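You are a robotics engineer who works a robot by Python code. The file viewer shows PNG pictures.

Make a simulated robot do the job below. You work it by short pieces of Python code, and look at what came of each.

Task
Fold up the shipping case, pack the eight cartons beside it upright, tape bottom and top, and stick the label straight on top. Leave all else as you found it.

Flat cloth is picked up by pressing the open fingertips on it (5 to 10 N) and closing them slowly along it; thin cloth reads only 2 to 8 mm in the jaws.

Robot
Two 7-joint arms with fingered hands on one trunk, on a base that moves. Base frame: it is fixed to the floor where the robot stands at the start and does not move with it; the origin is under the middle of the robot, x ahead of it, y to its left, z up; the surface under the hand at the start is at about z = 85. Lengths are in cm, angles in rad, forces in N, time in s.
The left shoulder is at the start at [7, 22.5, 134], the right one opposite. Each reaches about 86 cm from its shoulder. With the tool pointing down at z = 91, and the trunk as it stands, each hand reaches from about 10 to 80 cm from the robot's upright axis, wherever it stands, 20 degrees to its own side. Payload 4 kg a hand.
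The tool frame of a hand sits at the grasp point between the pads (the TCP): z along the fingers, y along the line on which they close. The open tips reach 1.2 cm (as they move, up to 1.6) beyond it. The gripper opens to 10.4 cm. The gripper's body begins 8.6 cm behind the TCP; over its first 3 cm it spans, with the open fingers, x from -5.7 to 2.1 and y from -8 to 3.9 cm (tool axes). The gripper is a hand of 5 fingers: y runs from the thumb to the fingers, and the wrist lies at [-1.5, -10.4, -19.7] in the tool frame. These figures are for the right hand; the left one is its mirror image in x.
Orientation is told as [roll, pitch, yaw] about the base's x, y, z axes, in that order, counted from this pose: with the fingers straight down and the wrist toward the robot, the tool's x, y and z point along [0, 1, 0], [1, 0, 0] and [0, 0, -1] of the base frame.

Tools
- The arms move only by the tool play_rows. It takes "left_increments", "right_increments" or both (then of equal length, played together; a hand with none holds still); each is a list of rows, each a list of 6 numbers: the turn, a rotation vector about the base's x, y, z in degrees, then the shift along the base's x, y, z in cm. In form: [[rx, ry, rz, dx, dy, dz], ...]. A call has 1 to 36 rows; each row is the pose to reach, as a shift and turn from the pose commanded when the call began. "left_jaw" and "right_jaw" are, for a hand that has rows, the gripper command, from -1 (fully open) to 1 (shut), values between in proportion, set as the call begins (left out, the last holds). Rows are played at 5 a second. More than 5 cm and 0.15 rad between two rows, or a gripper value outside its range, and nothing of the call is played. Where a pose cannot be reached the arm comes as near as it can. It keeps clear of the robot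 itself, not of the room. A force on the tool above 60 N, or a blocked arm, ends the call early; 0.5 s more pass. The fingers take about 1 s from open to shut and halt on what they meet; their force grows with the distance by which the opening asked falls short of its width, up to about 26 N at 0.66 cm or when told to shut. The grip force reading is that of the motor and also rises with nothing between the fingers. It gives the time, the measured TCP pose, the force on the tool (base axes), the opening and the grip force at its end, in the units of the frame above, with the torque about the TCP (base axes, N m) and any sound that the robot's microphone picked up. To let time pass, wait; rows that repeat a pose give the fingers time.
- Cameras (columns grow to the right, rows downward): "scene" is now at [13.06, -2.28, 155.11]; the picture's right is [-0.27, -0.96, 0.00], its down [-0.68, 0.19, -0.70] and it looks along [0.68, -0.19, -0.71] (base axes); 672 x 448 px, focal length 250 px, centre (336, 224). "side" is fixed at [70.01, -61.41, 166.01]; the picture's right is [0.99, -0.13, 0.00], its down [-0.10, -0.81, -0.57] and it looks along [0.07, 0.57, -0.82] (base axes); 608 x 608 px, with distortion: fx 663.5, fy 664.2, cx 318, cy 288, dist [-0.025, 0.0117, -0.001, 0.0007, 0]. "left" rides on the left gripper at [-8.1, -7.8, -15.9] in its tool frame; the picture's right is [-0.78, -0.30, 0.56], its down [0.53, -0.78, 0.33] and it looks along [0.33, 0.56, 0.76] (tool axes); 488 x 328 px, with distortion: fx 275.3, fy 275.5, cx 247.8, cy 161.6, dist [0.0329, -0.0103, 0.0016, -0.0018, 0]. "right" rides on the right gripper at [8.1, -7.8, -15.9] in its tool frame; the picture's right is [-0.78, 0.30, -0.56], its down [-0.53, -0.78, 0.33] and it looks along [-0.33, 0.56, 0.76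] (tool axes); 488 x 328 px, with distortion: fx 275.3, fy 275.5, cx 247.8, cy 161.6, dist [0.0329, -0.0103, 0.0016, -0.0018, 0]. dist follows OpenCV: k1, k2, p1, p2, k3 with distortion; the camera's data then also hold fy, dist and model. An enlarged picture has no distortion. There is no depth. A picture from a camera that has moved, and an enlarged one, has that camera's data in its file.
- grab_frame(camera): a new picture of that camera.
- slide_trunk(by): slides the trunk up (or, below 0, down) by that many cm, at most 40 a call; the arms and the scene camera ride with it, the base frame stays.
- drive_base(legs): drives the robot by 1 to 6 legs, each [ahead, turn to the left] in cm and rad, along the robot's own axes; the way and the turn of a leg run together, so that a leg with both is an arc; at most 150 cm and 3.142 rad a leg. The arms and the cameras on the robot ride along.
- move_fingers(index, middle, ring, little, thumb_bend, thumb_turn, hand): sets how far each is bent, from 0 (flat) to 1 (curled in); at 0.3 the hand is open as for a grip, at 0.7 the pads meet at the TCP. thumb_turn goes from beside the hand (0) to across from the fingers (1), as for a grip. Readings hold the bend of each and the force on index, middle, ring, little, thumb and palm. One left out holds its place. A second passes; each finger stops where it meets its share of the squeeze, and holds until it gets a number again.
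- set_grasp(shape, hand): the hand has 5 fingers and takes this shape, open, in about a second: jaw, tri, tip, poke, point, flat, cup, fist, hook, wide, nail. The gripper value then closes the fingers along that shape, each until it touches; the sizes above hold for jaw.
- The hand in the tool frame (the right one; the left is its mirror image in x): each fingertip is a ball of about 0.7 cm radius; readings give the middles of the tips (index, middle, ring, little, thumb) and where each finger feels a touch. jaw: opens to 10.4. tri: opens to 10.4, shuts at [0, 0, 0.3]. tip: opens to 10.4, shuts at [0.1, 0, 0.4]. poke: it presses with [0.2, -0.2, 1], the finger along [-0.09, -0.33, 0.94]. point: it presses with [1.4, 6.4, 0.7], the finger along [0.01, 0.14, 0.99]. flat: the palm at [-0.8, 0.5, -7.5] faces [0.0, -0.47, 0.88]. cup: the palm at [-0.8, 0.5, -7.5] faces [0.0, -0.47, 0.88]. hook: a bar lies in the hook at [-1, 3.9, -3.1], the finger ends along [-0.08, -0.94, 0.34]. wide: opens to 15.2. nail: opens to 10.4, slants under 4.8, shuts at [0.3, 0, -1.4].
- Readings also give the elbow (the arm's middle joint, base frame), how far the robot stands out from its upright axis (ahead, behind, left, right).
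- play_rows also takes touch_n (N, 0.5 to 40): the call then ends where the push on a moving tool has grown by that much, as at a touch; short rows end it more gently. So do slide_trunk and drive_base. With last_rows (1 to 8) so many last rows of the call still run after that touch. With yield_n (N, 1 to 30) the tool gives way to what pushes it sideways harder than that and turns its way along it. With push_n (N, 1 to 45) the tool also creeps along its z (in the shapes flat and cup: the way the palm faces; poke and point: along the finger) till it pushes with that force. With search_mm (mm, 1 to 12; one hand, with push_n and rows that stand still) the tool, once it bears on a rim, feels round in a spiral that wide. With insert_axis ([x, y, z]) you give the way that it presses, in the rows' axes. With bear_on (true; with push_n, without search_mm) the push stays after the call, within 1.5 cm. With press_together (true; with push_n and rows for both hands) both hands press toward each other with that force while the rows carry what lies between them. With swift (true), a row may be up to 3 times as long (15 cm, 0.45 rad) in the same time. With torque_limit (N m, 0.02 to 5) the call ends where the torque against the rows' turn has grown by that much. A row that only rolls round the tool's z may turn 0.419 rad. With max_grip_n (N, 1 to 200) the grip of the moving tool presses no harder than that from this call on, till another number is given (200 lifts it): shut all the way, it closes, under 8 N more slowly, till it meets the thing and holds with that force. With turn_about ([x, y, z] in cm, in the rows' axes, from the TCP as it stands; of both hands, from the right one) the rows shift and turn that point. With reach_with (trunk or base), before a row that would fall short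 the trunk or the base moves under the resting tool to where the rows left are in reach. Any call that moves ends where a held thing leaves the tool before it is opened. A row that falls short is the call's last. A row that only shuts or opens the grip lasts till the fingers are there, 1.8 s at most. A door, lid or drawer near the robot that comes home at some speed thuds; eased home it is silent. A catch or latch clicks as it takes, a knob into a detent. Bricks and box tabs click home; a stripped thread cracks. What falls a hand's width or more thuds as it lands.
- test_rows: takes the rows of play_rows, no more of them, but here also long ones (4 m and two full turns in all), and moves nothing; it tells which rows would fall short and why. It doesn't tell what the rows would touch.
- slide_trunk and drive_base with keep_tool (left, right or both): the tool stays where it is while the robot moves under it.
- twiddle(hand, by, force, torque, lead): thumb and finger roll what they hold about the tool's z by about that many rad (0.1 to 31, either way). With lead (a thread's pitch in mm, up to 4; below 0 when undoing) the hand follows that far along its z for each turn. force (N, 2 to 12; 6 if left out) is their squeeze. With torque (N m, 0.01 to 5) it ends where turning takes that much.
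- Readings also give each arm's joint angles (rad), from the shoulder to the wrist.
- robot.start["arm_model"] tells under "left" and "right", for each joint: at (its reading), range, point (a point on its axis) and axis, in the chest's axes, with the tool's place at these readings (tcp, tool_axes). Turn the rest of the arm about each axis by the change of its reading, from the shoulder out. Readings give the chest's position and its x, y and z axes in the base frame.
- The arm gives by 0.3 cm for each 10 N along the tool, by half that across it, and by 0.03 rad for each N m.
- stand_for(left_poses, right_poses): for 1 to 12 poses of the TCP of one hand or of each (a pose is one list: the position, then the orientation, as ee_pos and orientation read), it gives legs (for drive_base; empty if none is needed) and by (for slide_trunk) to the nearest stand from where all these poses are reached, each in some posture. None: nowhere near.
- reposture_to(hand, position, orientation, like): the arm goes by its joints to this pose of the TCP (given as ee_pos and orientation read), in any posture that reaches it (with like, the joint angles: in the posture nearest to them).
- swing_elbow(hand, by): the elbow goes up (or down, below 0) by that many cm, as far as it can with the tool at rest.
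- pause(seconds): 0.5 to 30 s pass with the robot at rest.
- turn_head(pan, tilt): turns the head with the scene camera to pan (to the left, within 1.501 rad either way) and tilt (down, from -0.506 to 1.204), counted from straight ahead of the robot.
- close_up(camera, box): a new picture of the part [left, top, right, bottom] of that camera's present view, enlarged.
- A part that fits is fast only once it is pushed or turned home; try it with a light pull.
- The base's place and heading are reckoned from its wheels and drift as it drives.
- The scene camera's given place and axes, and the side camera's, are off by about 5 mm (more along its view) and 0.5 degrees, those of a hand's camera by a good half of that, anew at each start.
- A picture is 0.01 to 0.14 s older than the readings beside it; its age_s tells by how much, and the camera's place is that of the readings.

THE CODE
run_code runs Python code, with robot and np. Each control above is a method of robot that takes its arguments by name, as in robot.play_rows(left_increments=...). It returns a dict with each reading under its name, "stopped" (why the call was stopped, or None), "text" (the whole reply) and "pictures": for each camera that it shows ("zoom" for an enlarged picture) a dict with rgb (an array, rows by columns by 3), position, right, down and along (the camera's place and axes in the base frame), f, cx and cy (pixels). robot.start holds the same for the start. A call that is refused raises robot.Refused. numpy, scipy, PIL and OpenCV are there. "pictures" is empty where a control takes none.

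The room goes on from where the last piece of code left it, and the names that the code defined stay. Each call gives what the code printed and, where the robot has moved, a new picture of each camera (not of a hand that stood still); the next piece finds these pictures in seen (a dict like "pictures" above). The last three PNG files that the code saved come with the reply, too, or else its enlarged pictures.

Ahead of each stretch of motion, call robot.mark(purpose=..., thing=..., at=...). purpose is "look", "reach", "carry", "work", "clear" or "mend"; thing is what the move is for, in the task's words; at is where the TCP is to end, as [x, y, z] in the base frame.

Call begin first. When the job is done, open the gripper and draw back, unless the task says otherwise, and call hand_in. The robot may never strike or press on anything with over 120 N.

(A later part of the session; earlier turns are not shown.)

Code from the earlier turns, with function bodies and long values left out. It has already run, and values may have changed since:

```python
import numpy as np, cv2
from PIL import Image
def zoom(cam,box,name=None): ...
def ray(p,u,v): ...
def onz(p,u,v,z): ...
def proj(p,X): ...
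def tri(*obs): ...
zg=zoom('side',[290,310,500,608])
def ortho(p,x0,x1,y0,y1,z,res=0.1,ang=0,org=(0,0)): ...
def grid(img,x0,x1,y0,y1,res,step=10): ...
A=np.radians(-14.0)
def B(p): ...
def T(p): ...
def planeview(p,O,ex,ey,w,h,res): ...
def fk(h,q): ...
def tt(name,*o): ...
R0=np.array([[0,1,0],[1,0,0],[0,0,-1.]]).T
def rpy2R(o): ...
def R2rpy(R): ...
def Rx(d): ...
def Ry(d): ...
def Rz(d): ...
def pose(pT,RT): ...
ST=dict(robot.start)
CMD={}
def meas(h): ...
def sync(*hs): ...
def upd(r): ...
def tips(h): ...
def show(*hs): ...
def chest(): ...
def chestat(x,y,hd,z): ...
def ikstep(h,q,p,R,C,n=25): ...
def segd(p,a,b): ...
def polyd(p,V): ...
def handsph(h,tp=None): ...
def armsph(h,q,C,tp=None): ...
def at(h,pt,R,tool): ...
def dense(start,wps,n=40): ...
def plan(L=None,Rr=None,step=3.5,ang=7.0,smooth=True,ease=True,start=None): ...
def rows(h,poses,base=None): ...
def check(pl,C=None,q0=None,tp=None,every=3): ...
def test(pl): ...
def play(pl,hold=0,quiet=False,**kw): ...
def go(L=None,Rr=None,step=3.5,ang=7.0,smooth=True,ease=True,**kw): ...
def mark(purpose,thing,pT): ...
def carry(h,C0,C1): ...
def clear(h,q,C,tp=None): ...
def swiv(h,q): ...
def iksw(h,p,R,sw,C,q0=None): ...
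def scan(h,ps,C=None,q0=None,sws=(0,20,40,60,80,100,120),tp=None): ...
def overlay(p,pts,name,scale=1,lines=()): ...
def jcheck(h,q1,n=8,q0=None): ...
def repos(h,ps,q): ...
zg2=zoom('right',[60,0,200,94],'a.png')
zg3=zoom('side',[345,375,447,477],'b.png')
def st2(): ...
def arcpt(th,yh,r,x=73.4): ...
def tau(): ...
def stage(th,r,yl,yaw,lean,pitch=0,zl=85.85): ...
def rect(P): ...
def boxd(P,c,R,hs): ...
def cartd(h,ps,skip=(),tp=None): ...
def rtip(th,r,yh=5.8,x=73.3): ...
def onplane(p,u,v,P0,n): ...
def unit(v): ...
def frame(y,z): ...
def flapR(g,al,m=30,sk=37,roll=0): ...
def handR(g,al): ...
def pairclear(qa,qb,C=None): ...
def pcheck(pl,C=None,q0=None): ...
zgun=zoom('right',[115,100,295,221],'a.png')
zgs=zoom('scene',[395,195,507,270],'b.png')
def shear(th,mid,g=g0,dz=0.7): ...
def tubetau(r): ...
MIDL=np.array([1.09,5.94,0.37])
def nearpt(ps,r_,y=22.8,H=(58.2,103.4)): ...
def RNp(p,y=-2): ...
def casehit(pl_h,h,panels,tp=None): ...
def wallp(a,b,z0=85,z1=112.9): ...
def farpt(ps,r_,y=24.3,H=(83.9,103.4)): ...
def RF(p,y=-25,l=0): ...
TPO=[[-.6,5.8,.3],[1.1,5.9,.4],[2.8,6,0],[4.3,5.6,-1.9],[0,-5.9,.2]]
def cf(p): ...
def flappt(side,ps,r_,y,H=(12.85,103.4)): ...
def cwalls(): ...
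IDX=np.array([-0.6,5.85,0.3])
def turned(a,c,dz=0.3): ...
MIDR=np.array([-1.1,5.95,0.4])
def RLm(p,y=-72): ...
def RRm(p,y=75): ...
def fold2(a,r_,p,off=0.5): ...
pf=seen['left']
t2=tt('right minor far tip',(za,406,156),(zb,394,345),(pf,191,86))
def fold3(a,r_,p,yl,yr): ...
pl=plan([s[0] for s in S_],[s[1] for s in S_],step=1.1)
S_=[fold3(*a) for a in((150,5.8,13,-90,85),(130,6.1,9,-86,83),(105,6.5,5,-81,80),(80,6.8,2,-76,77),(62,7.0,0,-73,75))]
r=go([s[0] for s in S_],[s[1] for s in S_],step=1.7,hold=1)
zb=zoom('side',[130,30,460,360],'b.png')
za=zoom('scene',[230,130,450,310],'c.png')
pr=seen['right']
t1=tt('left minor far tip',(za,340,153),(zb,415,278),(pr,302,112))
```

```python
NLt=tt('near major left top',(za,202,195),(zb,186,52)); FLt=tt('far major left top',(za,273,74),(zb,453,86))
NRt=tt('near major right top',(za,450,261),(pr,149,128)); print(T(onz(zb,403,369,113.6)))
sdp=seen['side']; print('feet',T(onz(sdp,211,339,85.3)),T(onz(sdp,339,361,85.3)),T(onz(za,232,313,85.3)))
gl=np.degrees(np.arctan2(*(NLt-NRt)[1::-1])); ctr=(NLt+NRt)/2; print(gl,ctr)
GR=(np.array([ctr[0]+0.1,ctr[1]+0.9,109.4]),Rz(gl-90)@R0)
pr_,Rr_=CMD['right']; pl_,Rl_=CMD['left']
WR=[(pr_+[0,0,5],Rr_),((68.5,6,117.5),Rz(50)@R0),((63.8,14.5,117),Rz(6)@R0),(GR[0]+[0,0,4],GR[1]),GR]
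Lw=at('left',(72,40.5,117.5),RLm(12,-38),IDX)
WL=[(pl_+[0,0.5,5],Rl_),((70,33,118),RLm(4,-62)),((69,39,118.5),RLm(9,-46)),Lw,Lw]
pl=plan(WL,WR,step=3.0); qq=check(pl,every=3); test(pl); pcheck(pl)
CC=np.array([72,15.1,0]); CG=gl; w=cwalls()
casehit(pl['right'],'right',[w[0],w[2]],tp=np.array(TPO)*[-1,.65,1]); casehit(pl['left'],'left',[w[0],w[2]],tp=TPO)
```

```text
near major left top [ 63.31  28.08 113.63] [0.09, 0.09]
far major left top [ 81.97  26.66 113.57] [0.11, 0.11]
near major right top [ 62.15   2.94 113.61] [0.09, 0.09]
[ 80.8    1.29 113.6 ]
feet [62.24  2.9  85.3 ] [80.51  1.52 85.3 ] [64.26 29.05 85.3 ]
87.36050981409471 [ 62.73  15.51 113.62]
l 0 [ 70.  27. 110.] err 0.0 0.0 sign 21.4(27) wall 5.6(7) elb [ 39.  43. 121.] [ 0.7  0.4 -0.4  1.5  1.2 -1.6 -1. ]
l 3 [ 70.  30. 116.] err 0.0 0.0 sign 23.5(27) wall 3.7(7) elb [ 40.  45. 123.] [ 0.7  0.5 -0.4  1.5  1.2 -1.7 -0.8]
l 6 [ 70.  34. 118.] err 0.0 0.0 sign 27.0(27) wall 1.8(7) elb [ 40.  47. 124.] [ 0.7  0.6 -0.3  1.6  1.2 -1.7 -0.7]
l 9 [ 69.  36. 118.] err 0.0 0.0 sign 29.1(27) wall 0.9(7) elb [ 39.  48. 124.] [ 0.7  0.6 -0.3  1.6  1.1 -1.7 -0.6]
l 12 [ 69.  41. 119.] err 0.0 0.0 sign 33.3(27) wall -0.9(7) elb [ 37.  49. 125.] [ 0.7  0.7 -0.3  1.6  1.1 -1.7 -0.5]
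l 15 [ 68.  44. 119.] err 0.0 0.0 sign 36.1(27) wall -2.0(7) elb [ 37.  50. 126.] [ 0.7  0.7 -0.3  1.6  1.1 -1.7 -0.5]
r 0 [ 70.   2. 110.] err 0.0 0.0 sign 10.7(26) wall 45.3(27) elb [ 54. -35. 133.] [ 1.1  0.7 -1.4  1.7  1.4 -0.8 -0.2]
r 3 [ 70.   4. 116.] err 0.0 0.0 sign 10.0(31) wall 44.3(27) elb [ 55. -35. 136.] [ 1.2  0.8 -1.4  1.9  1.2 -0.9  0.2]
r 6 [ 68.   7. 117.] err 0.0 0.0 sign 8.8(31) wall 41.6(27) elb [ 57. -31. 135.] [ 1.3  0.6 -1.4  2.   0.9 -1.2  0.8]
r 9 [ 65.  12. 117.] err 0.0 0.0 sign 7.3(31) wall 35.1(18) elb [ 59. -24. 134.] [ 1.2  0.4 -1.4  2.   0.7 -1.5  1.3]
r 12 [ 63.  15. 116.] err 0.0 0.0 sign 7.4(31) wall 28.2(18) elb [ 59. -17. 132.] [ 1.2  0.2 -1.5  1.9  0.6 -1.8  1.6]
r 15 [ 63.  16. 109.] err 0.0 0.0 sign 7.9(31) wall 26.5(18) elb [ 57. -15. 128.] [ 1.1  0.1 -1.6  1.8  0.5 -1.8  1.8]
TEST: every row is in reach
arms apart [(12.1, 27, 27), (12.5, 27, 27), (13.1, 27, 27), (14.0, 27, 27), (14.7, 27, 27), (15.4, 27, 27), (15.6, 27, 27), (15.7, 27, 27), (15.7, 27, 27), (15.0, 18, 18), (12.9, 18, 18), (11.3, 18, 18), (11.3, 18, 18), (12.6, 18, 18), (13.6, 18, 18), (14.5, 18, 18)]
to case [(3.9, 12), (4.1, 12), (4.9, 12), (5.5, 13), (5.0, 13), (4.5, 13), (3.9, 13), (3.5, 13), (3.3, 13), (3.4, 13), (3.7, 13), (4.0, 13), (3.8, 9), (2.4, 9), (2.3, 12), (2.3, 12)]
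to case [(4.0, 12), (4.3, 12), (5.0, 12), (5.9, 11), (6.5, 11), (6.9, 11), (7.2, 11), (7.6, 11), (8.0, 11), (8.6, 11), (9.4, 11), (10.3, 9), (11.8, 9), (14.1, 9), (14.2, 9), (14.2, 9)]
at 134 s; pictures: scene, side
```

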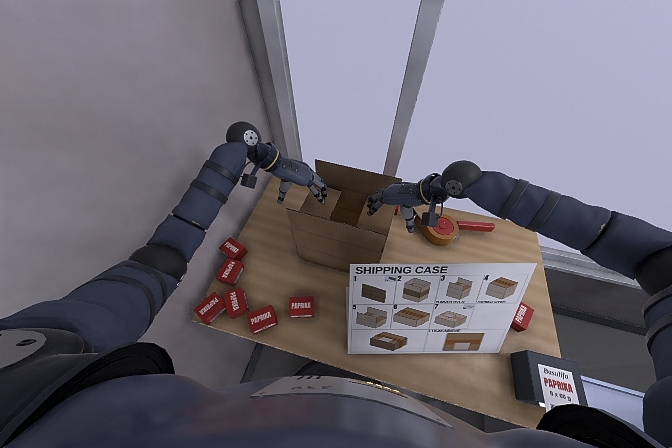

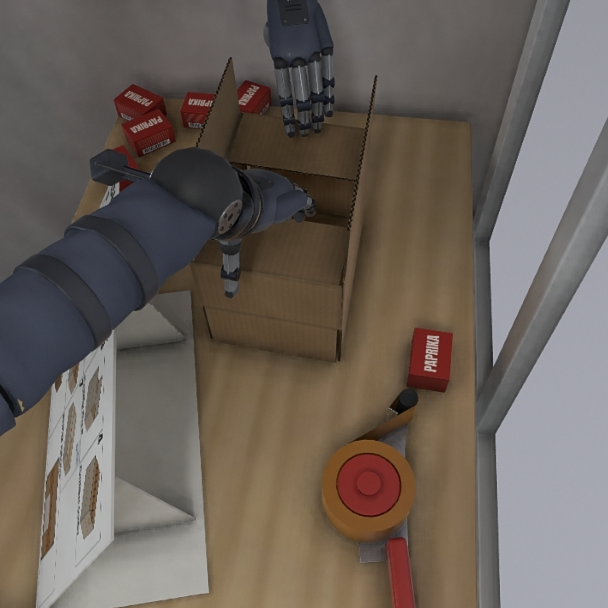

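```python
mark('reach','shipping case',GR[0])
print(swiv('left',ST['left_joint angles']))
r=upd(robot.swing_elbow(hand='left',by=-5)); show('left'); print(swiv('left',ST['left_joint angles']))
WL=[(pl_+[0,0.5,5],Rl_),((70,32,118),RLm(3,-62)),((69.5,36,118),RLm(6,-48)),at('left',(73,38,117),RLm(8,-38),IDX),at('left',(73,38,117),RLm(8,-38),IDX)]
pl=plan(WL,WR,step=3.0); qq=check({'left':pl['left']},every=3); test(pl); pcheck(pl)
```

```text
36.12004274426957
left p [ 70.5   27.3  107.89] rpy [ -0.  -0. -73.] F [ 0.4  0.6 -0.4] Tq [ 0.02 -0.    0.04] w 10.2 ff [0.0, 0.1, 0.0, 0.1, 0.0, 0.0] elb [ 40.  32. 117.] q [ 0.56  0.06  0.06  1.42  0.7  -1.85 -1.25]
1.209692407840021
l 0 [ 70.  27. 110.] err 0.0 0.0 sign 21.0(7) wall 12.3(17) elb [ 41.  32. 117.] [ 0.6  0.1  0.1  1.4  0.7 -1.9 -1.2]
l 3 [ 70.  30. 116.] err 0.1 0.0 sign 22.7(7) wall 10.7(17) elb [ 43.  34. 119.] [ 0.7  0.1  0.1  1.6  0.8 -2.  -1. ]
l 6 [ 70.  33. 118.] err 0.0 0.0 sign 25.0(7) wall 8.7(17) elb [ 42.  36. 120.] [ 0.7  0.2  0.   1.6  0.8 -2.  -0.9]
l 9 [ 70.  34. 118.] err 0.0 0.0 sign 25.4(7) wall 8.1(17) elb [ 42.  37. 120.] [ 0.7  0.2  0.1  1.6  0.7 -2.  -0.8]
l 12 [ 69.  39. 118.] err 0.0 0.0 sign 27.3(7) wall 4.8(17) elb [ 41.  38. 120.] [ 0.6  0.3  0.1  1.6  0.7 -2.  -0.8]
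l 15 [ 69.  42. 118.] err 0.0 0.0 sign 28.7(7) wall 2.3(17) elb [ 41.  40. 120.] [ 0.7  0.3  0.2  1.6  0.6 -2.  -0.7]
TEST: every row is in reach
arms apart [(12.1, 27, 27), (12.5, 27, 27), (13.1, 27, 27), (13.6, 27, 27), (14.0, 27, 27), (14.3, 27, 27), (14.2, 27, 27), (14.0, 27, 27), (13.7, 27, 27), (13.2, 18, 18), (10.9, 18, 18), (9.1, 18, 18), (9.3, 18, 18), (10.6, 18, 18), (11.6, 18, 18), (11.7, 10, 18)]
at 135 s; pictures: scene, side
```

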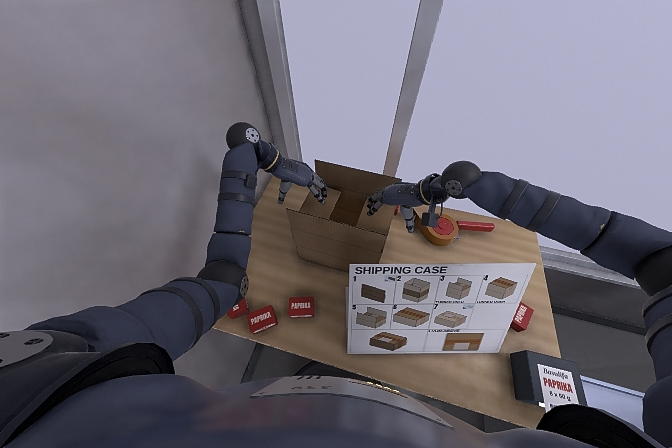

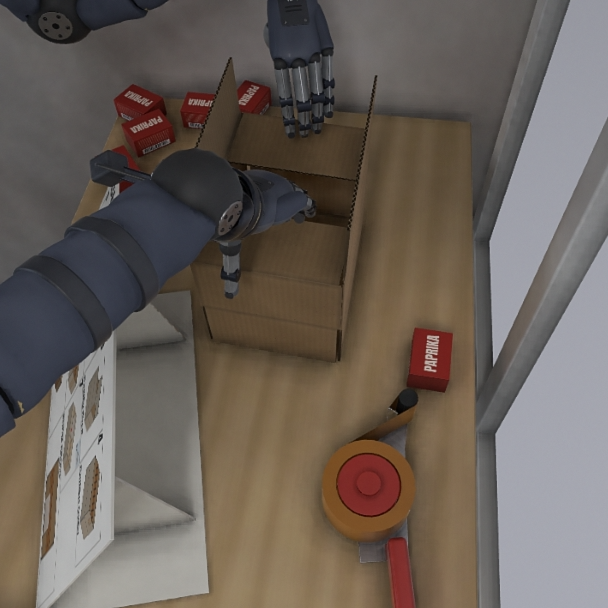

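```python
pl_,Rl_=CMD['left']; Lw=at('left',(73,40,117),RLm(-3,-15),IDX)
WL=[(pl_+[0,0.5,5],Rl_),((70,32,117.5),RLm(0,-58)),((69,36.5,117.5),RLm(-2,-34)),Lw,Lw]
pl=plan(WL,WR,step=3.0); qq=check({'left':pl['left']},every=3); test(pl)
r=play(pl,right_jaw=-0.3); print(tips('right'))
```

```text
l 0 [ 70.  27. 110.] err 0.0 0.0 sign 21.0(7) wall 12.3(17) elb [ 41.  32. 117.] [ 0.6  0.1  0.1  1.4  0.7 -1.9 -1.2]
l 3 [ 70.  30. 116.] err 0.0 0.0 sign 21.6(7) wall 10.4(17) elb [ 42.  33. 119.] [ 0.6  0.1  0.1  1.6  0.7 -2.  -1. ]
l 6 [ 70.  33. 118.] err 0.0 0.0 sign 22.9(7) wall 7.9(17) elb [ 41.  34. 118.] [ 0.6  0.1  0.2  1.7  0.7 -2.  -0.9]
l 9 [ 69.  35. 118.] err 0.0 0.0 sign 23.0(7) wall 7.1(17) elb [ 40.  34. 117.] [ 0.6  0.1  0.2  1.7  0.6 -1.9 -0.8]
l 12 [ 69.  38. 117.] err 0.0 0.0 sign 23.6(7) wall 5.7(17) elb [ 39.  34. 116.] [ 0.5  0.1  0.3  1.8  0.5 -1.9 -0.7]
l 15 [ 67.  42. 117.] err 0.0 0.0 sign 24.5(7) wall 3.7(17) elb [ 37.  34. 116.] [ 0.5  0.1  0.4  1.9  0.4 -1.8 -0.6]
l 16 [ 67.  42. 117.] err 0.0 0.0 sign 24.5(7) wall 3.7(17) elb [ 37.  34. 116.] [ 0.5  0.1  0.4  1.9  0.4 -1.8 -0.6]
TEST: every row is in reach
["left joints allow a turn about the tool's z of: [3.142, -2.094]", "right joints allow a turn about the tool's z of: [1.396, -4.363]"]
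left p [ 67.47  42.13 116.95] rpy [ -0.  -4. -15.] F [-0.1 -0.2  1. ] Tq [ 0.   -0.01 -0.01] w 10.2 ff [0.1, 0.0, 0.1, 0.1, 0.0, 0.0] elb [ 32.  43. 117.] q [ 0.38  0.44  0.13  1.88  0.72 -1.61 -0.28]
right p [ 62.74  16.39 109.24] rpy [ 0.  0. -3.] F [-0.3 -0.1 -0.4] Tq [-0.   -0.02  0.01] w 6.66 ff [0.1, 0.1, 0.0, 0.1, 0.1, 0.1] elb [ 57. -15. 128.] q [ 1.08  0.12 -1.55  1.77  0.45 -1.77  1.75]
[[ 66.8   16.82 108.87]
 [ 66.63  15.07 108.89]
 [ 66.69  13.38 109.22]
 [ 66.82  11.9  110.35]
 [ 58.57  16.58 108.94]]
at 139 s; pictures: scene, right, left, side
```

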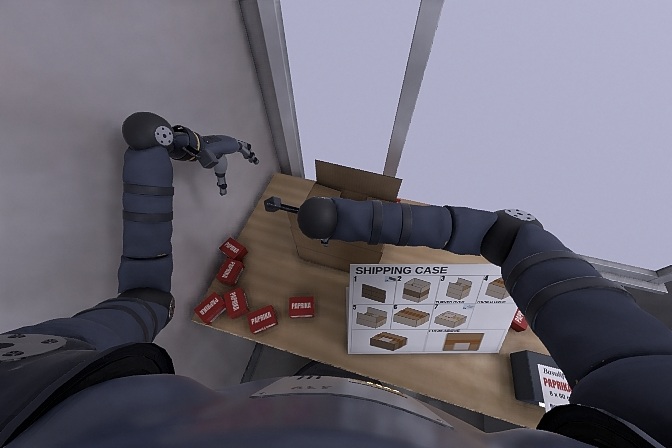

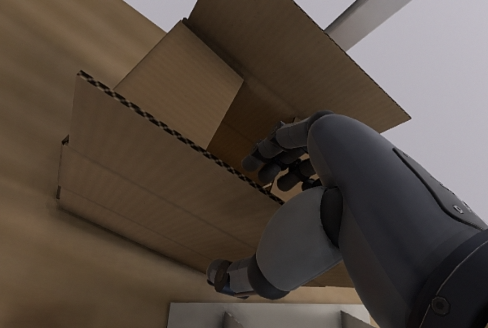

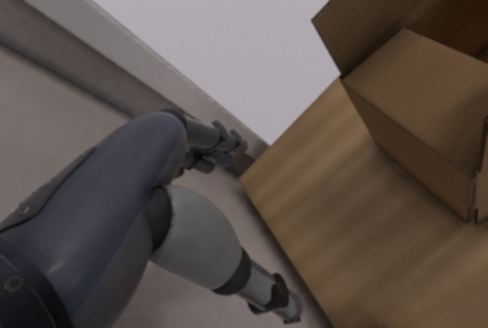

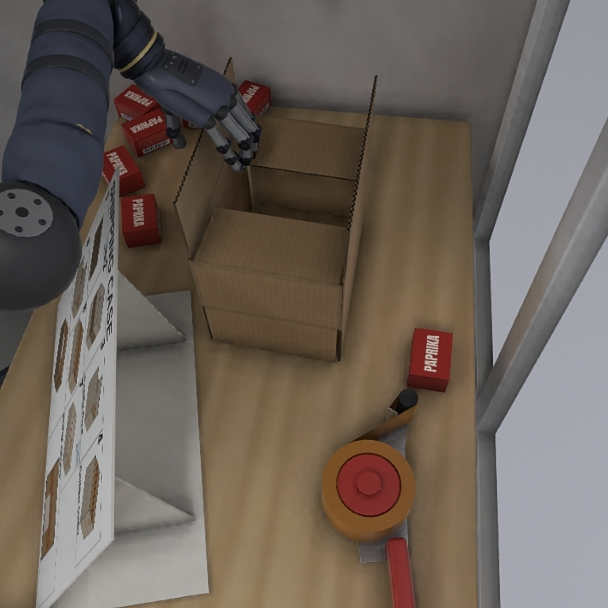

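```python
r=go(None,[CMD['right']],right_jaw=1,quiet=True)
pR0,RR0=CMD['right']; c0=np.array([71.9,15.1,0])
WR=[turned(94*f,np.array([71.9,15.1])+(np.array([70.6,28.5])-[71.9,15.1])*g_+[1.5*np.sin(np.pi*f),0],dz=dz) for f,g_,dz in((0.1,0.12,0.35),(0.3,0.35,0.35),(0.5,0.57,0.35),(0.7,0.77,0.35),(0.88,0.92,0.3),(1,1,0.05))]
pl=plan(None,WR,step=2.2,ang=5); qq=check(pl,every=4); pcheck(pl); test(pl)
mark('carry','shipping case',WR[-1][0])
r=play(pl)
zb=zoom('side',[130,0,460,330],'b.png'); za=zoom('scene',[210,130,400,310],'c.png')
```

```text
["right joints allow a turn about the tool's z of: [1.396, -4.363]"]
r 0 [ 63.  16. 110.] err 0.0 0.0 sign 8.5(26) wall 26.8(18) elb [ 57. -16. 129.] [ 1.1  0.1 -1.6  1.8  0.5 -1.7  1.7]
r 4 [ 64.  17. 110.] err 0.0 0.0 sign 8.0(26) wall 29.8(18) elb [ 58. -19. 130.] [ 1.1  0.2 -1.6  1.8  0.5 -1.5  1.4]
r 8 [ 65.  17. 110.] err 0.0 0.0 sign 8.6(26) wall 33.2(18) elb [ 59. -22. 132.] [ 1.2  0.3 -1.6  1.8  0.6 -1.2  1.1]
r 12 [ 67.  18. 110.] err 0.0 0.0 sign 10.6(26) wall 32.9(24) elb [ 59. -23. 135.] [ 1.3  0.4 -1.7  1.7  0.9 -0.9  0.7]
r 16 [ 69.  19. 110.] err 0.0 0.0 sign 12.7(18) wall 31.7(24) elb [ 60. -21. 136.] [ 1.3  0.3 -1.7  1.5  1.4 -0.7 -0. ]
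r 19 [ 70.  19. 109.] err 0.0 0.0 sign 13.5(18) wall 30.7(25) elb [ 60. -19. 135.] [ 1.3  0.2 -1.6  1.3  1.6 -0.8 -0.5]
arms apart [(8.8, 18, 18), (9.4, 18, 18), (10.1, 18, 18), (10.8, 18, 18), (11.6, 18, 18), (12.3, 18, 18), (13.1, 18, 18), (13.9, 18, 18), (14.6, 18, 18), (15.4, 18, 18), (16.1, 18, 18), (16.8, 18, 18), (17.5, 18, 18), (18.2, 18, 18), (18.2, 27, 24), (17.9, 27, 24), (17.5, 27, 24), (17.1, 27, 24), (16.5, 27, 25), (16.1, 27, 25)]
TEST: every row is in reach
["right joints allow a turn about the tool's z of: [2.618, -1.047]"]
right p [ 69.97  19.29 109.5 ] rpy [ 0. -0. 91.] F [ 0.   0.4 -0.9] Tq [ 0.01  0.02 -0.04] w 0.01 ff [16.9, 5.9, 1.4, 0.0, 23.9, 0.0] elb [ 60. -20. 135.] q [ 1.29  0.25 -1.6   1.33  1.62 -0.81 -0.47]
at 147 s; pictures: scene, right, side, b.png, c.png
```

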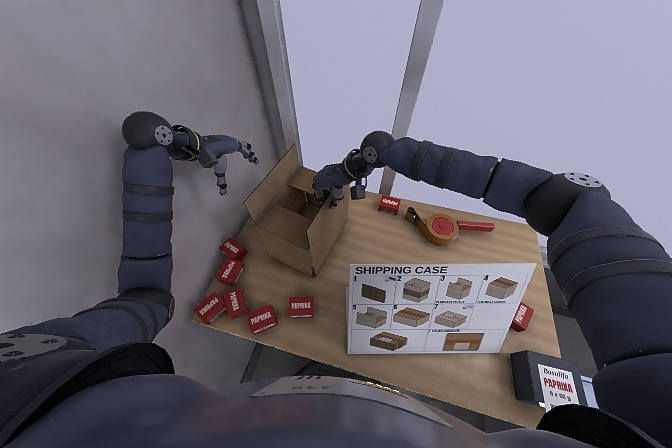

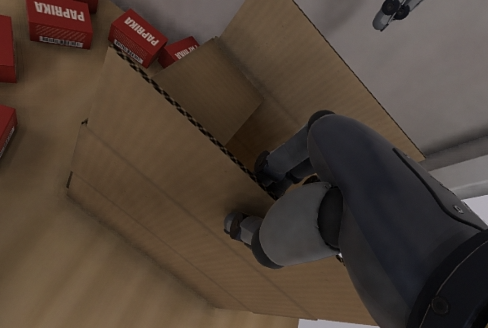

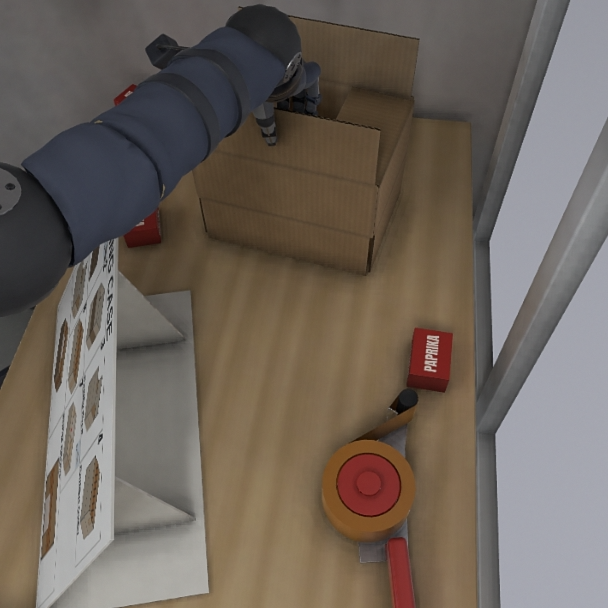

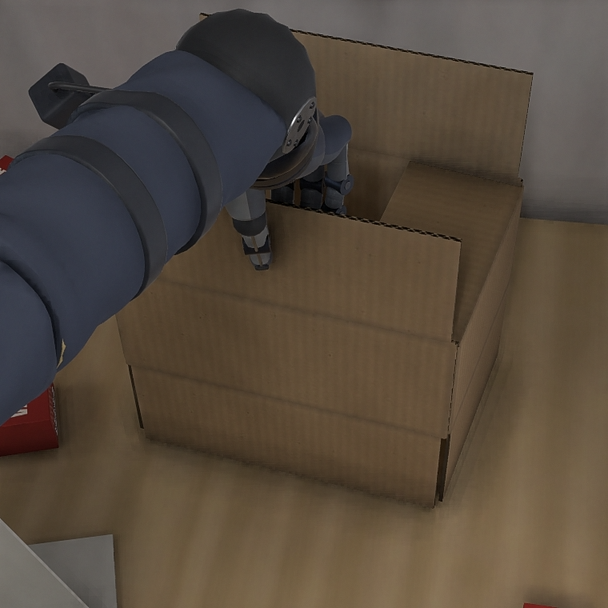

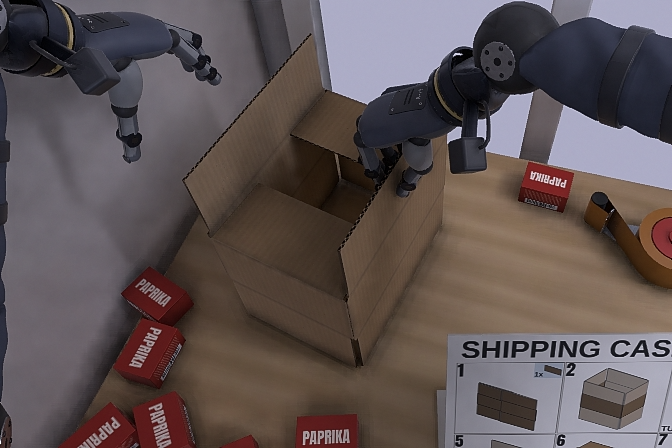

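```python
pr=seen['right']
FLh=tt('far left hinge',(za,330,92),(zb,522,181),(pr,None,None)) if False else tt('far left hinge',(za,330,92),(zb,522,181))
NLh=tt('near left hinge',(za,208,235),(pr,216,39)); NRh=tt('near right hinge',(za,345,299),(pr,87,122))
FRh=T(onz(zb,456,343,104.0)); print('far right hinge',FRh)
print('L top',tt('',(za,312,33),(zb,533,74)),tt('',(za,184,180),(zb,200,15)))
print('long',np.degrees(np.arctan2(*(FLh-NLh)[1::-1])),np.degrees(np.arctan2(*(FRh-NRh)[1::-1])),'short',np.degrees(np.arctan2(*(NLh-NRh)[1::-1])),np.degrees(np.arctan2(*(FLh-FRh)[1::-1])),(FLh+NLh+NRh+FRh)/4)
```

```text
far left hinge [ 87.2   33.41 104.87] [0.29, 0.29]
near left hinge [ 62.05  39.29 103.86] [0.08, 0.08]
near right hinge [ 58.1   21.38 104.55] [0.04, 0.04]
far right hinge [ 83.45  17.1  104.  ]
 [ 87.1   34.47 113.84] [0.1, 0.1]
 [ 62.23  39.07 113.72] [0.11, 0.11]
L top [ 87.1   34.47 113.84] [ 62.23  39.07 113.72]
long -13.149022165959234 -9.593178941940144 short 77.56246982836156 77.03623459657976 [ 72.7   27.8  104.32]
at 147 s; pictures: none, as the robot has not moved
```

```python
pR0,RR0=CMD['right']; c0=np.array([72.6,27.9,0])
W=[turned(10,np.array([70.6,28.6]),dz=0.0)]
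mark('carry','shipping case',W[-1][0])
r=go(None,W,step=1.0,ang=3,quiet=True)
r=go(None,[CMD['right']],right_jaw=-0.6,quiet=True)
zb=zoom('side',[130,0,460,330],'b.png'); za=zoom('scene',[210,130,400,310],'c.png'); show('right')
```

```text
["right joints allow a turn about the tool's z of: [2.793, -0.873]"]
["right joints allow a turn about the tool's z of: [2.793, -0.873]"]
right p [ 69.51  19.86 109.51] rpy [  0.   0. 101.] F [-0.   0.6  0.1] Tq [-0.    0.01  0.  ] w 8.44 ff [0.1, 0.1, 0.0, 0.0, 0.0, 0.0] elb [ 60. -18. 134.] q [ 1.27  0.21 -1.55  1.24  1.72 -0.91 -0.73]
at 150 s; pictures: scene, right, side, b.png, c.png
```

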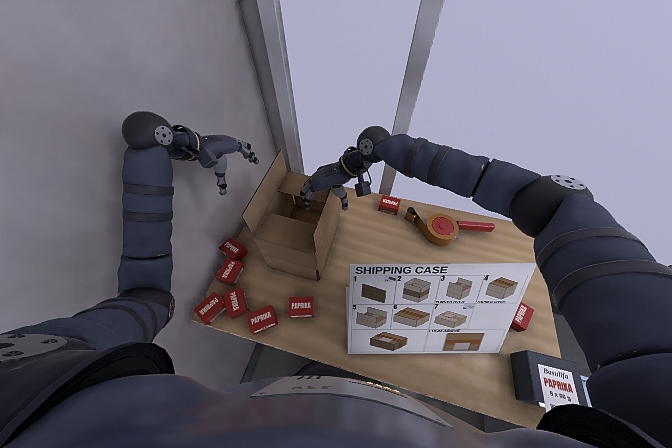

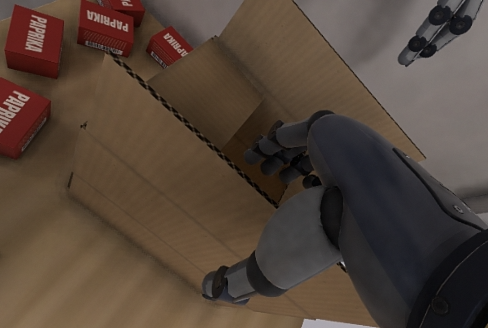

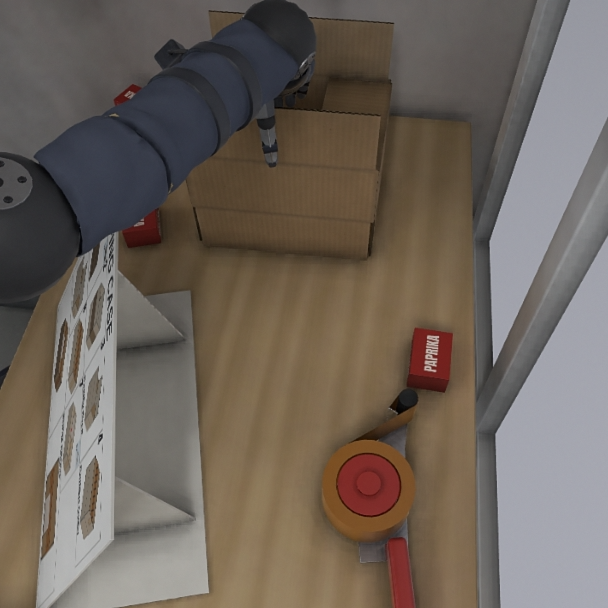

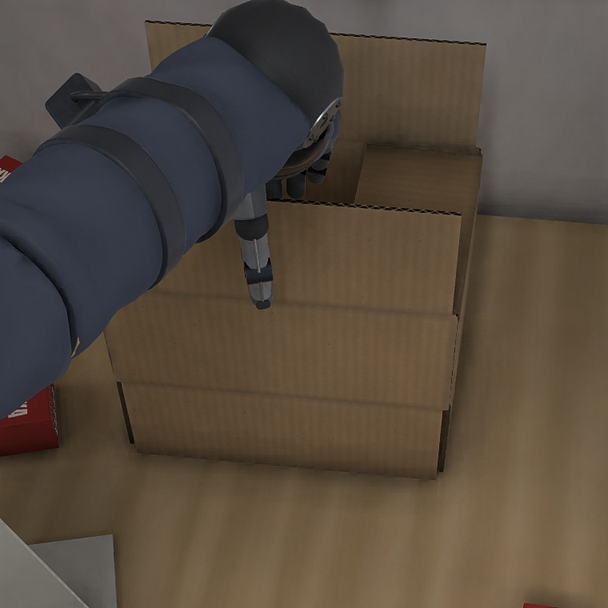

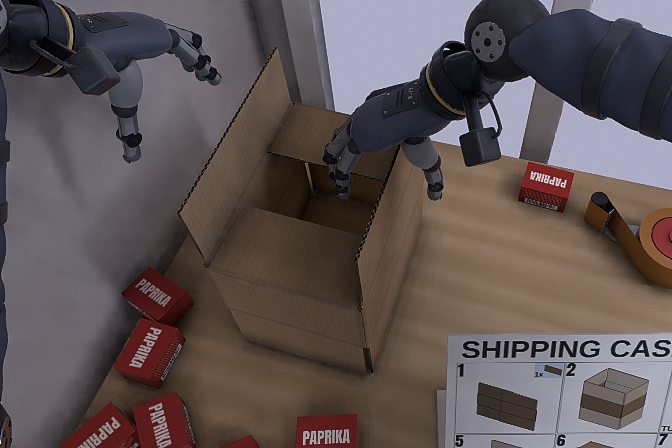

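```python
pr=seen['right']
Lf=tt('L top far',(za,276,47),(zb,486,44),(pr,425,158)); Ln=tt('L top near',(za,179,212),(zb,145,21))
Rn=tt('R top near',(za,356,256),(pr,106,52)); Rf=T(onz(zb,461,213,113.5)); print(Rf)
print(np.degrees(np.arctan2(*(Lf-Ln)[1::-1])),np.degrees(np.arctan2(*(Rf-Rn)[1::-1])),(Lf+Ln+Rn+Rf)/4)
CC=(Lf+Ln+Rn+Rf)/4; CC[2]=0; CG=float(np.degrees(np.arctan2(*(Lf-Ln+Rf-Rn)[1::-1])))
def majpt(side,ps,r_,x,H=(8.95,103.8)):
    t=np.radians(ps); return cf([x,side*(H[0]-r_*np.sin(t)+0.95*np.cos(t)),H[1]+r_*np.cos(t)+0.95*np.sin(t)])
def foldM(a,r_,d=0,dz=0): return at('left',majpt(1,a,r_,0.0)+[0,d,dz],Rz(-16)@Rx(-4)@R0,IDX),at('right',majpt(-1,a,r_,0.9)+[0,-d,dz],RRm(0,CG+84),MIDR)
pr_,Rr_=CMD['right']; pl_=CMD['left']; e=foldM(0,7.3,1.9); e2=foldM(0,7.3,2.2,4.5)
WR=[(pr_+[0,-0.3,4],Rr_),(pr_+[0,-3,6.8],Rz(-5)@Rr_),e2[1],e[1]]; WL=[pl_,pl_,e2[0],e[0]]
pl=plan(WL,WR,step=2.8); qq=check(pl,every=4); test(pl); w=cwalls()
casehit(pl['right'],'right',[w[0],w[2]],tp=np.array(TPO)*[-1,.83,1]); casehit(pl['left'],'left',[w[0],w[2]],tp=TPO)
S_=[foldM(*a) for a in((0,7.3),(20,7.2),(45,6.9),(68,6.4),(88,5.9))]
pl2=plan([s[0] for s in S_],[s[1] for s in S_],step=1.2,start={h:pl[h][-1] for h in pl}); check(pl2,q0=qq,every=5); pcheck(pl2,q0=qq)
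```

```text
L top far [ 83.6   38.03 113.44] [0.36, 0.08, 0.38]
L top near [ 58.38  37.63 113.84] [0.1, 0.1]
R top near [ 58.04  19.18 113.84] [0.26, 0.26]
[ 82.92  19.42 113.5 ]
0.8950564037516037 0.5551047518552803 [ 70.73  28.57 113.65]
l 0 [ 67.  42. 117.] err 0.0 0.0 sign 31.8(18) wall 3.7(17) elb [ 33.  43. 117.] [ 0.4  0.4  0.1  1.9  0.7 -1.6 -0.3]
l 4 [ 66.  43. 116.] err 0.0 0.0 sign 32.8(18) wall 2.3(17) elb [ 32.  44. 117.] [ 0.4  0.5  0.2  1.9  0.8 -1.7 -0.3]
l 7 [ 65.  43. 111.] err 0.0 0.0 sign 30.5(18) wall 2.0(17) elb [ 30.  42. 115.] [ 0.3  0.4  0.2  1.8  0.8 -1.6 -0.3]
r 0 [ 69.  20. 111.] err 0.0 0.0 sign 15.1(18) wall 28.3(30) elb [ 60. -18. 135.] [ 1.3  0.2 -1.5  1.3  1.7 -0.9 -0.7]
r 4 [ 70.  12. 116.] err 0.0 0.0 sign 14.8(31) wall 36.5(29) elb [ 59. -27. 138.] [ 1.4  0.5 -1.6  1.6  1.6 -0.9 -0.4]
r 7 [ 70.  11. 112.] err 0.0 0.0 sign 13.9(31) wall 37.5(27) elb [ 59. -28. 136.] [ 1.3  0.5 -1.6  1.6  1.6 -0.8 -0.3]
TEST: every row is in reach
to case [(3.6, 9), (3.4, 9), (2.8, 9), (2.0, 10), (3.2, 10), (4.1, 9), (3.2, 9), (3.0, 9)]
to case [(3.9, 9), (3.9, 9), (3.9, 9), (3.9, 9), (3.7, 9), (3.2, 9), (2.2, 9), (2.1, 9)]
l 0 [ 65.  42. 111.] err 0.0 0.0 sign 30.0(18) wall 2.5(17) elb [ 30.  42. 115.] [ 0.3  0.4  0.2  1.8  0.8 -1.6 -0.3]
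l 5 [ 65.  37. 110.] err 0.0 0.0 sign 24.9(18) wall 8.0(17) elb [ 29.  40. 114.] [ 0.2  0.4  0.1  1.9  0.7 -1.6 -0.2]
l 10 [ 65.  34. 106.] err 0.0 0.0 sign 20.2(18) wall 10.7(17) elb [ 28.  37. 113.] [ 0.2  0.3  0.   1.9  0.6 -1.4 -0.3]
l 11 [ 65.  34. 105.] err 0.0 0.0 sign 19.9(18) wall 10.7(17) elb [ 27.  37. 113.] [ 0.2  0.3  0.   1.9  0.6 -1.4 -0.3]
r 0 [ 70.  12. 112.] err 0.0 0.0 sign 14.0(31) wall 37.0(27) elb [ 59. -27. 136.] [ 1.3  0.5 -1.6  1.6  1.5 -0.8 -0.3]
r 5 [ 70.  17. 111.] err 0.0 0.0 sign 13.9(18) wall 31.5(27) elb [ 60. -22. 136.] [ 1.3  0.3 -1.6  1.5  1.5 -0.8 -0.3]
r 10 [ 70.  20. 106.] err 0.0 0.0 sign 10.5(18) wall 28.9(27) elb [ 59. -19. 133.] [ 1.2  0.2 -1.6  1.3  1.5 -0.7 -0.3]
r 11 [ 70.  20. 105.] err 0.0 0.0 sign 10.0(18) wall 28.8(27) elb [ 59. -19. 133.] [ 1.2  0.2 -1.6  1.3  1.5 -0.7 -0.3]
arms apart [(22.1, 27, 27), (19.9, 27, 27), (17.6, 27, 27), (15.4, 27, 27), (13.3, 27, 27), (11.2, 27, 27), (9.4, 27, 27), (8.0, 27, 27), (6.8, 27, 27), (6.2, 27, 27), (5.9, 27, 27), (5.8, 27, 27)]
at 150 s; pictures: scene, side
```

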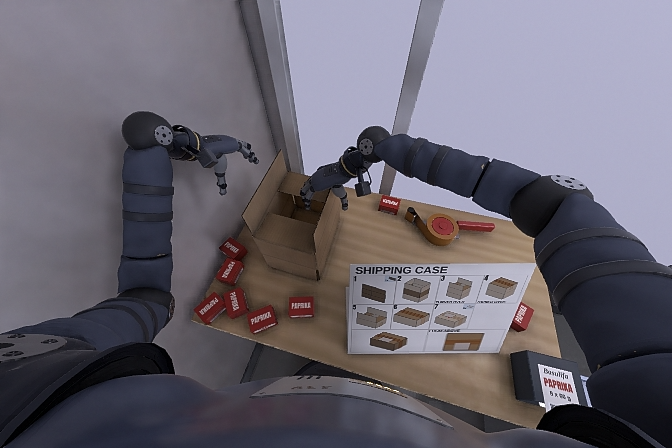

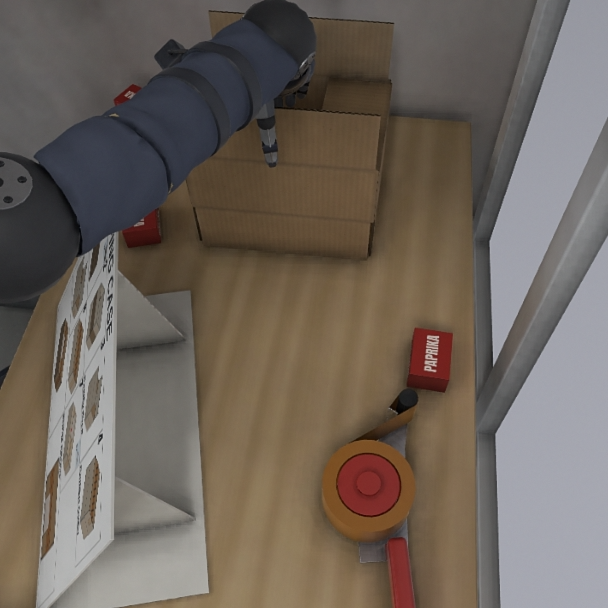

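```python
def foldM(a,r_,d=0,dz=0): return at('left',majpt(1,a,r_,0.0)+[0,d,dz],Rz(-17)@Ry(2)@R0,IDX),at('right',majpt(-1,a,r_,0.9)+[0,-d,dz],RRm(2,CG+84),MIDR)
e=foldM(0,7.3,1.7); e2=foldM(0,7.3,2.1,4.5)
WR=[(pr_+[0,-0.3,4],Rr_),(pr_+[0,-3,6.8],Rz(-5)@Rr_),e2[1],e[1]]; WL=[pl_,pl_,e2[0],e[0]]
mark('reach','shipping case',e[1][0])
r=go(WL,WR,step=2.8,right_jaw=-1,quiet=True)
S_=[foldM(*a) for a in((0,7.3),(20,7.2),(45,6.9),(62,6.5))]
mark('work','shipping case',foldM(90,5.9)[1][0])
r=go([s[0] for s in S_],[s[1] for s in S_],step=1.2,hold=2); tubetau(r); print(ST['left_touch'],ST['right_touch'])
zb=zoom('side',[130,0,460,330],'b.png'); za=zoom('scene',[210,130,400,310],'c.png')
```

```text
["left joints allow a turn about the tool's z of: [2.967, -2.269]", "right joints allow a turn about the tool's z of: [3.316, -2.443]"]
["left joints allow a turn about the tool's z of: [3.316, -1.571]", "right joints allow a turn about the tool's z of: [2.443, -1.222]"]
left p [ 65.48  34.53 108.73] rpy [ -0.   1. -16.] F [2.  1.5 4.7] Tq [-0.15 -0.3   0.15] w 10.16 ff [5.1, 0.1, 0.0, 0.0, 0.1, 0.1] elb [ 29.  39. 114.] q [ 0.21  0.33 -0.02  1.94  0.55 -1.51 -0.23]
right p [ 70.01  19.15 108.58] rpy [-0.  2. 84.] F [ 1.7 -3.1  5.3] Tq [ 0.2  -0.07 -0.08] w 9.8 ff [0.0, 5.2, 0.0, 0.0, 0.1, 0.1] elb [ 60. -19. 135.] q [ 1.3   0.25 -1.66  1.35  1.5  -0.77 -0.26]
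left F [1.32 3.47 3.98] Tq [-0.15 -0.3   0.15]
right F [ 0.49 -4.12  4.49] Tq [ 0.2  -0.07 -0.08]
[[-1.21, 6.09, 0.84], None, None, None, None] [None, [-0.69, 6.19, 1.21], None, None, None]
at 155 s; pictures: scene, right, left, side, b.png, c.png
```

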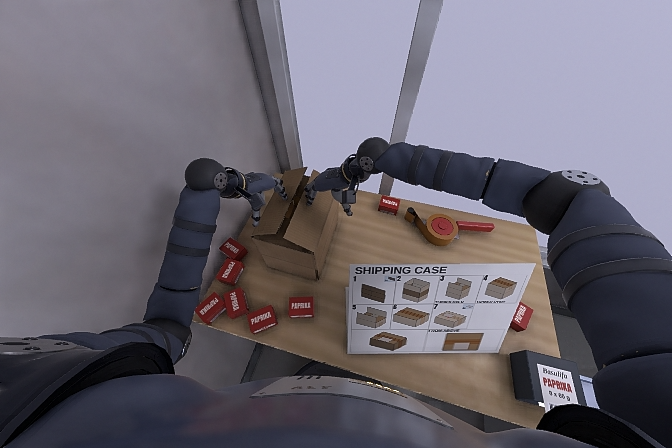

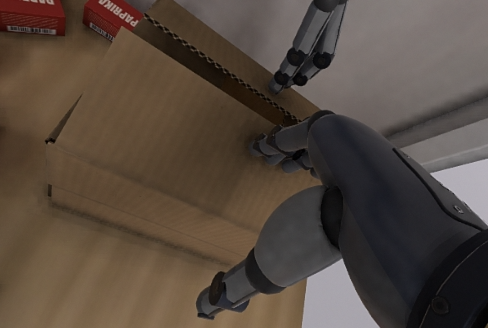

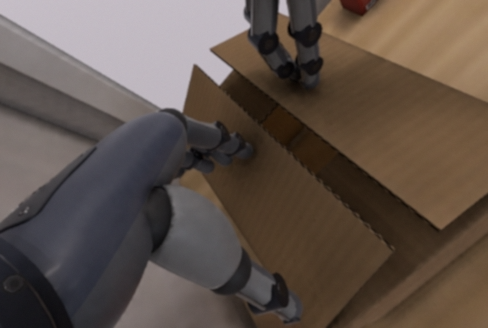

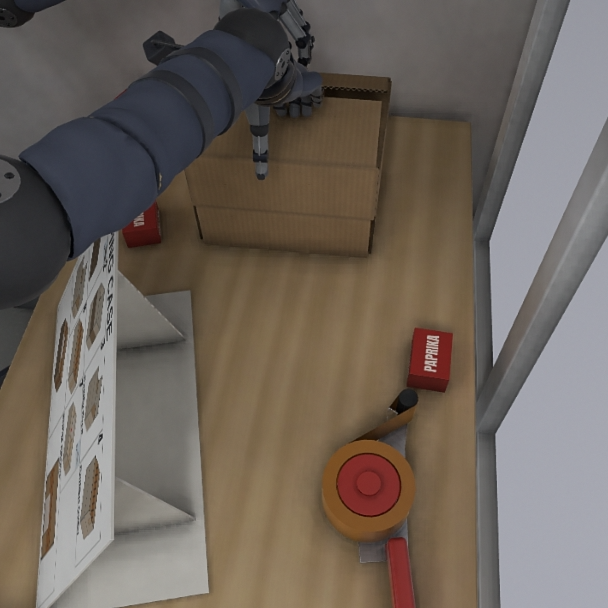

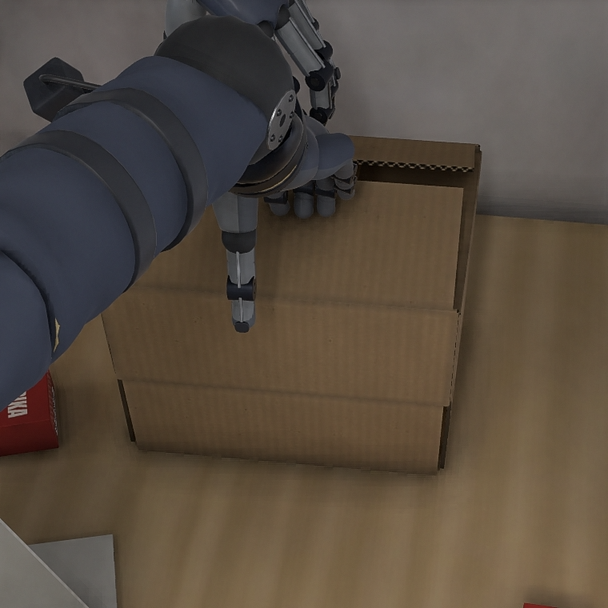

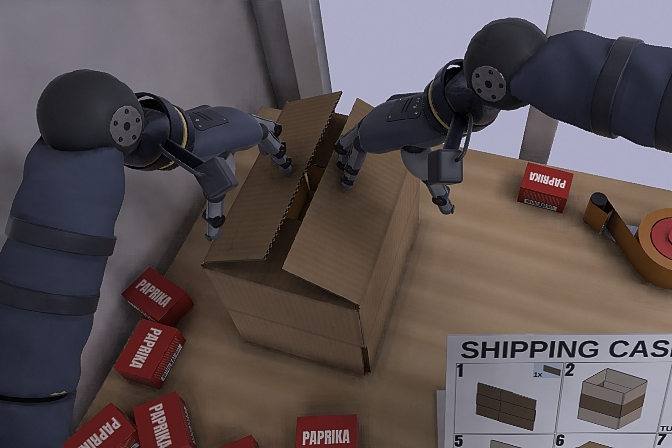

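```python
S_=[foldM(*a) for a in((72,6.3),(84,6.1),(96,6.0))]
r=go([s[0] for s in S_],[s[1] for s in S_],step=0.5,ease=False,touch_n=6); tubetau(r); print(ST['left_touch'],ST['right_touch']); print(tips('left'),tips('right'))
zb=zoom('side',[130,0,460,330],'b.png'); za=zoom('scene',[210,130,400,310],'c.png')
```

```text
STOPPED: stopped in row 8 (left hand): the force on the tool changed by as much as was asked; the commanded pose now lies on the row's line, as far along as the tool got
["left joints allow a turn about the tool's z of: [3.316, -1.396]", "right joints allow a turn about the tool's z of: [2.269, -1.047]", "stopped in row 8 (left hand): the force on the tool changed by as much as was asked; the commanded pose now lies on the row's line, as far along as the tool got"]
left p [ 65.27  33.89 105.67] rpy [  0.   0. -16.] F [-0.8 -0.2  4.3] Tq [-0.05 -0.24  0.03] w 10.17 ff [0.1, 4.2, 0.1, 0.0, 0.0, 0.0] elb [ 27.  38. 113.] q [ 0.17  0.32 -0.04  1.9   0.52 -1.42 -0.25]
right p [ 70.1   20.02 105.68] rpy [-0.  1. 84.] F [ 1.4 -1.   4.8] Tq [ 0.23 -0.09 -0.08] w 9.8 ff [0.1, 4.1, 0.0, 0.0, 0.0, 0.1] elb [ 59. -18. 133.] q [ 1.24  0.21 -1.66  1.28  1.48 -0.72 -0.3 ]
left F [-0.78 -0.19  4.3 ] Tq [-0.05 -0.24  0.03]
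right F [ 1.38 -1.    4.8 ] Tq [ 0.23 -0.09 -0.08]
[None, [0.61, 6.09, 1.13], None, None, None] [None, [-0.74, 6.15, 1.24], None, None, None]
[[ 70.72  31.67 105.34]
 [ 71.2   33.17 105.3 ]
 [ 71.76  34.92 105.59]
 [ 72.1   36.33 107.55]
 [ 59.45  35.56 105.58]] [[ 70.11  25.66 105.3 ]
 [ 71.77  25.72 105.13]
 [ 73.41  25.7  105.59]
 [ 74.99  25.29 107.56]
 [ 69.48  14.11 105.61]]
at 160 s; pictures: scene, right, left, side, b.png, c.png
```

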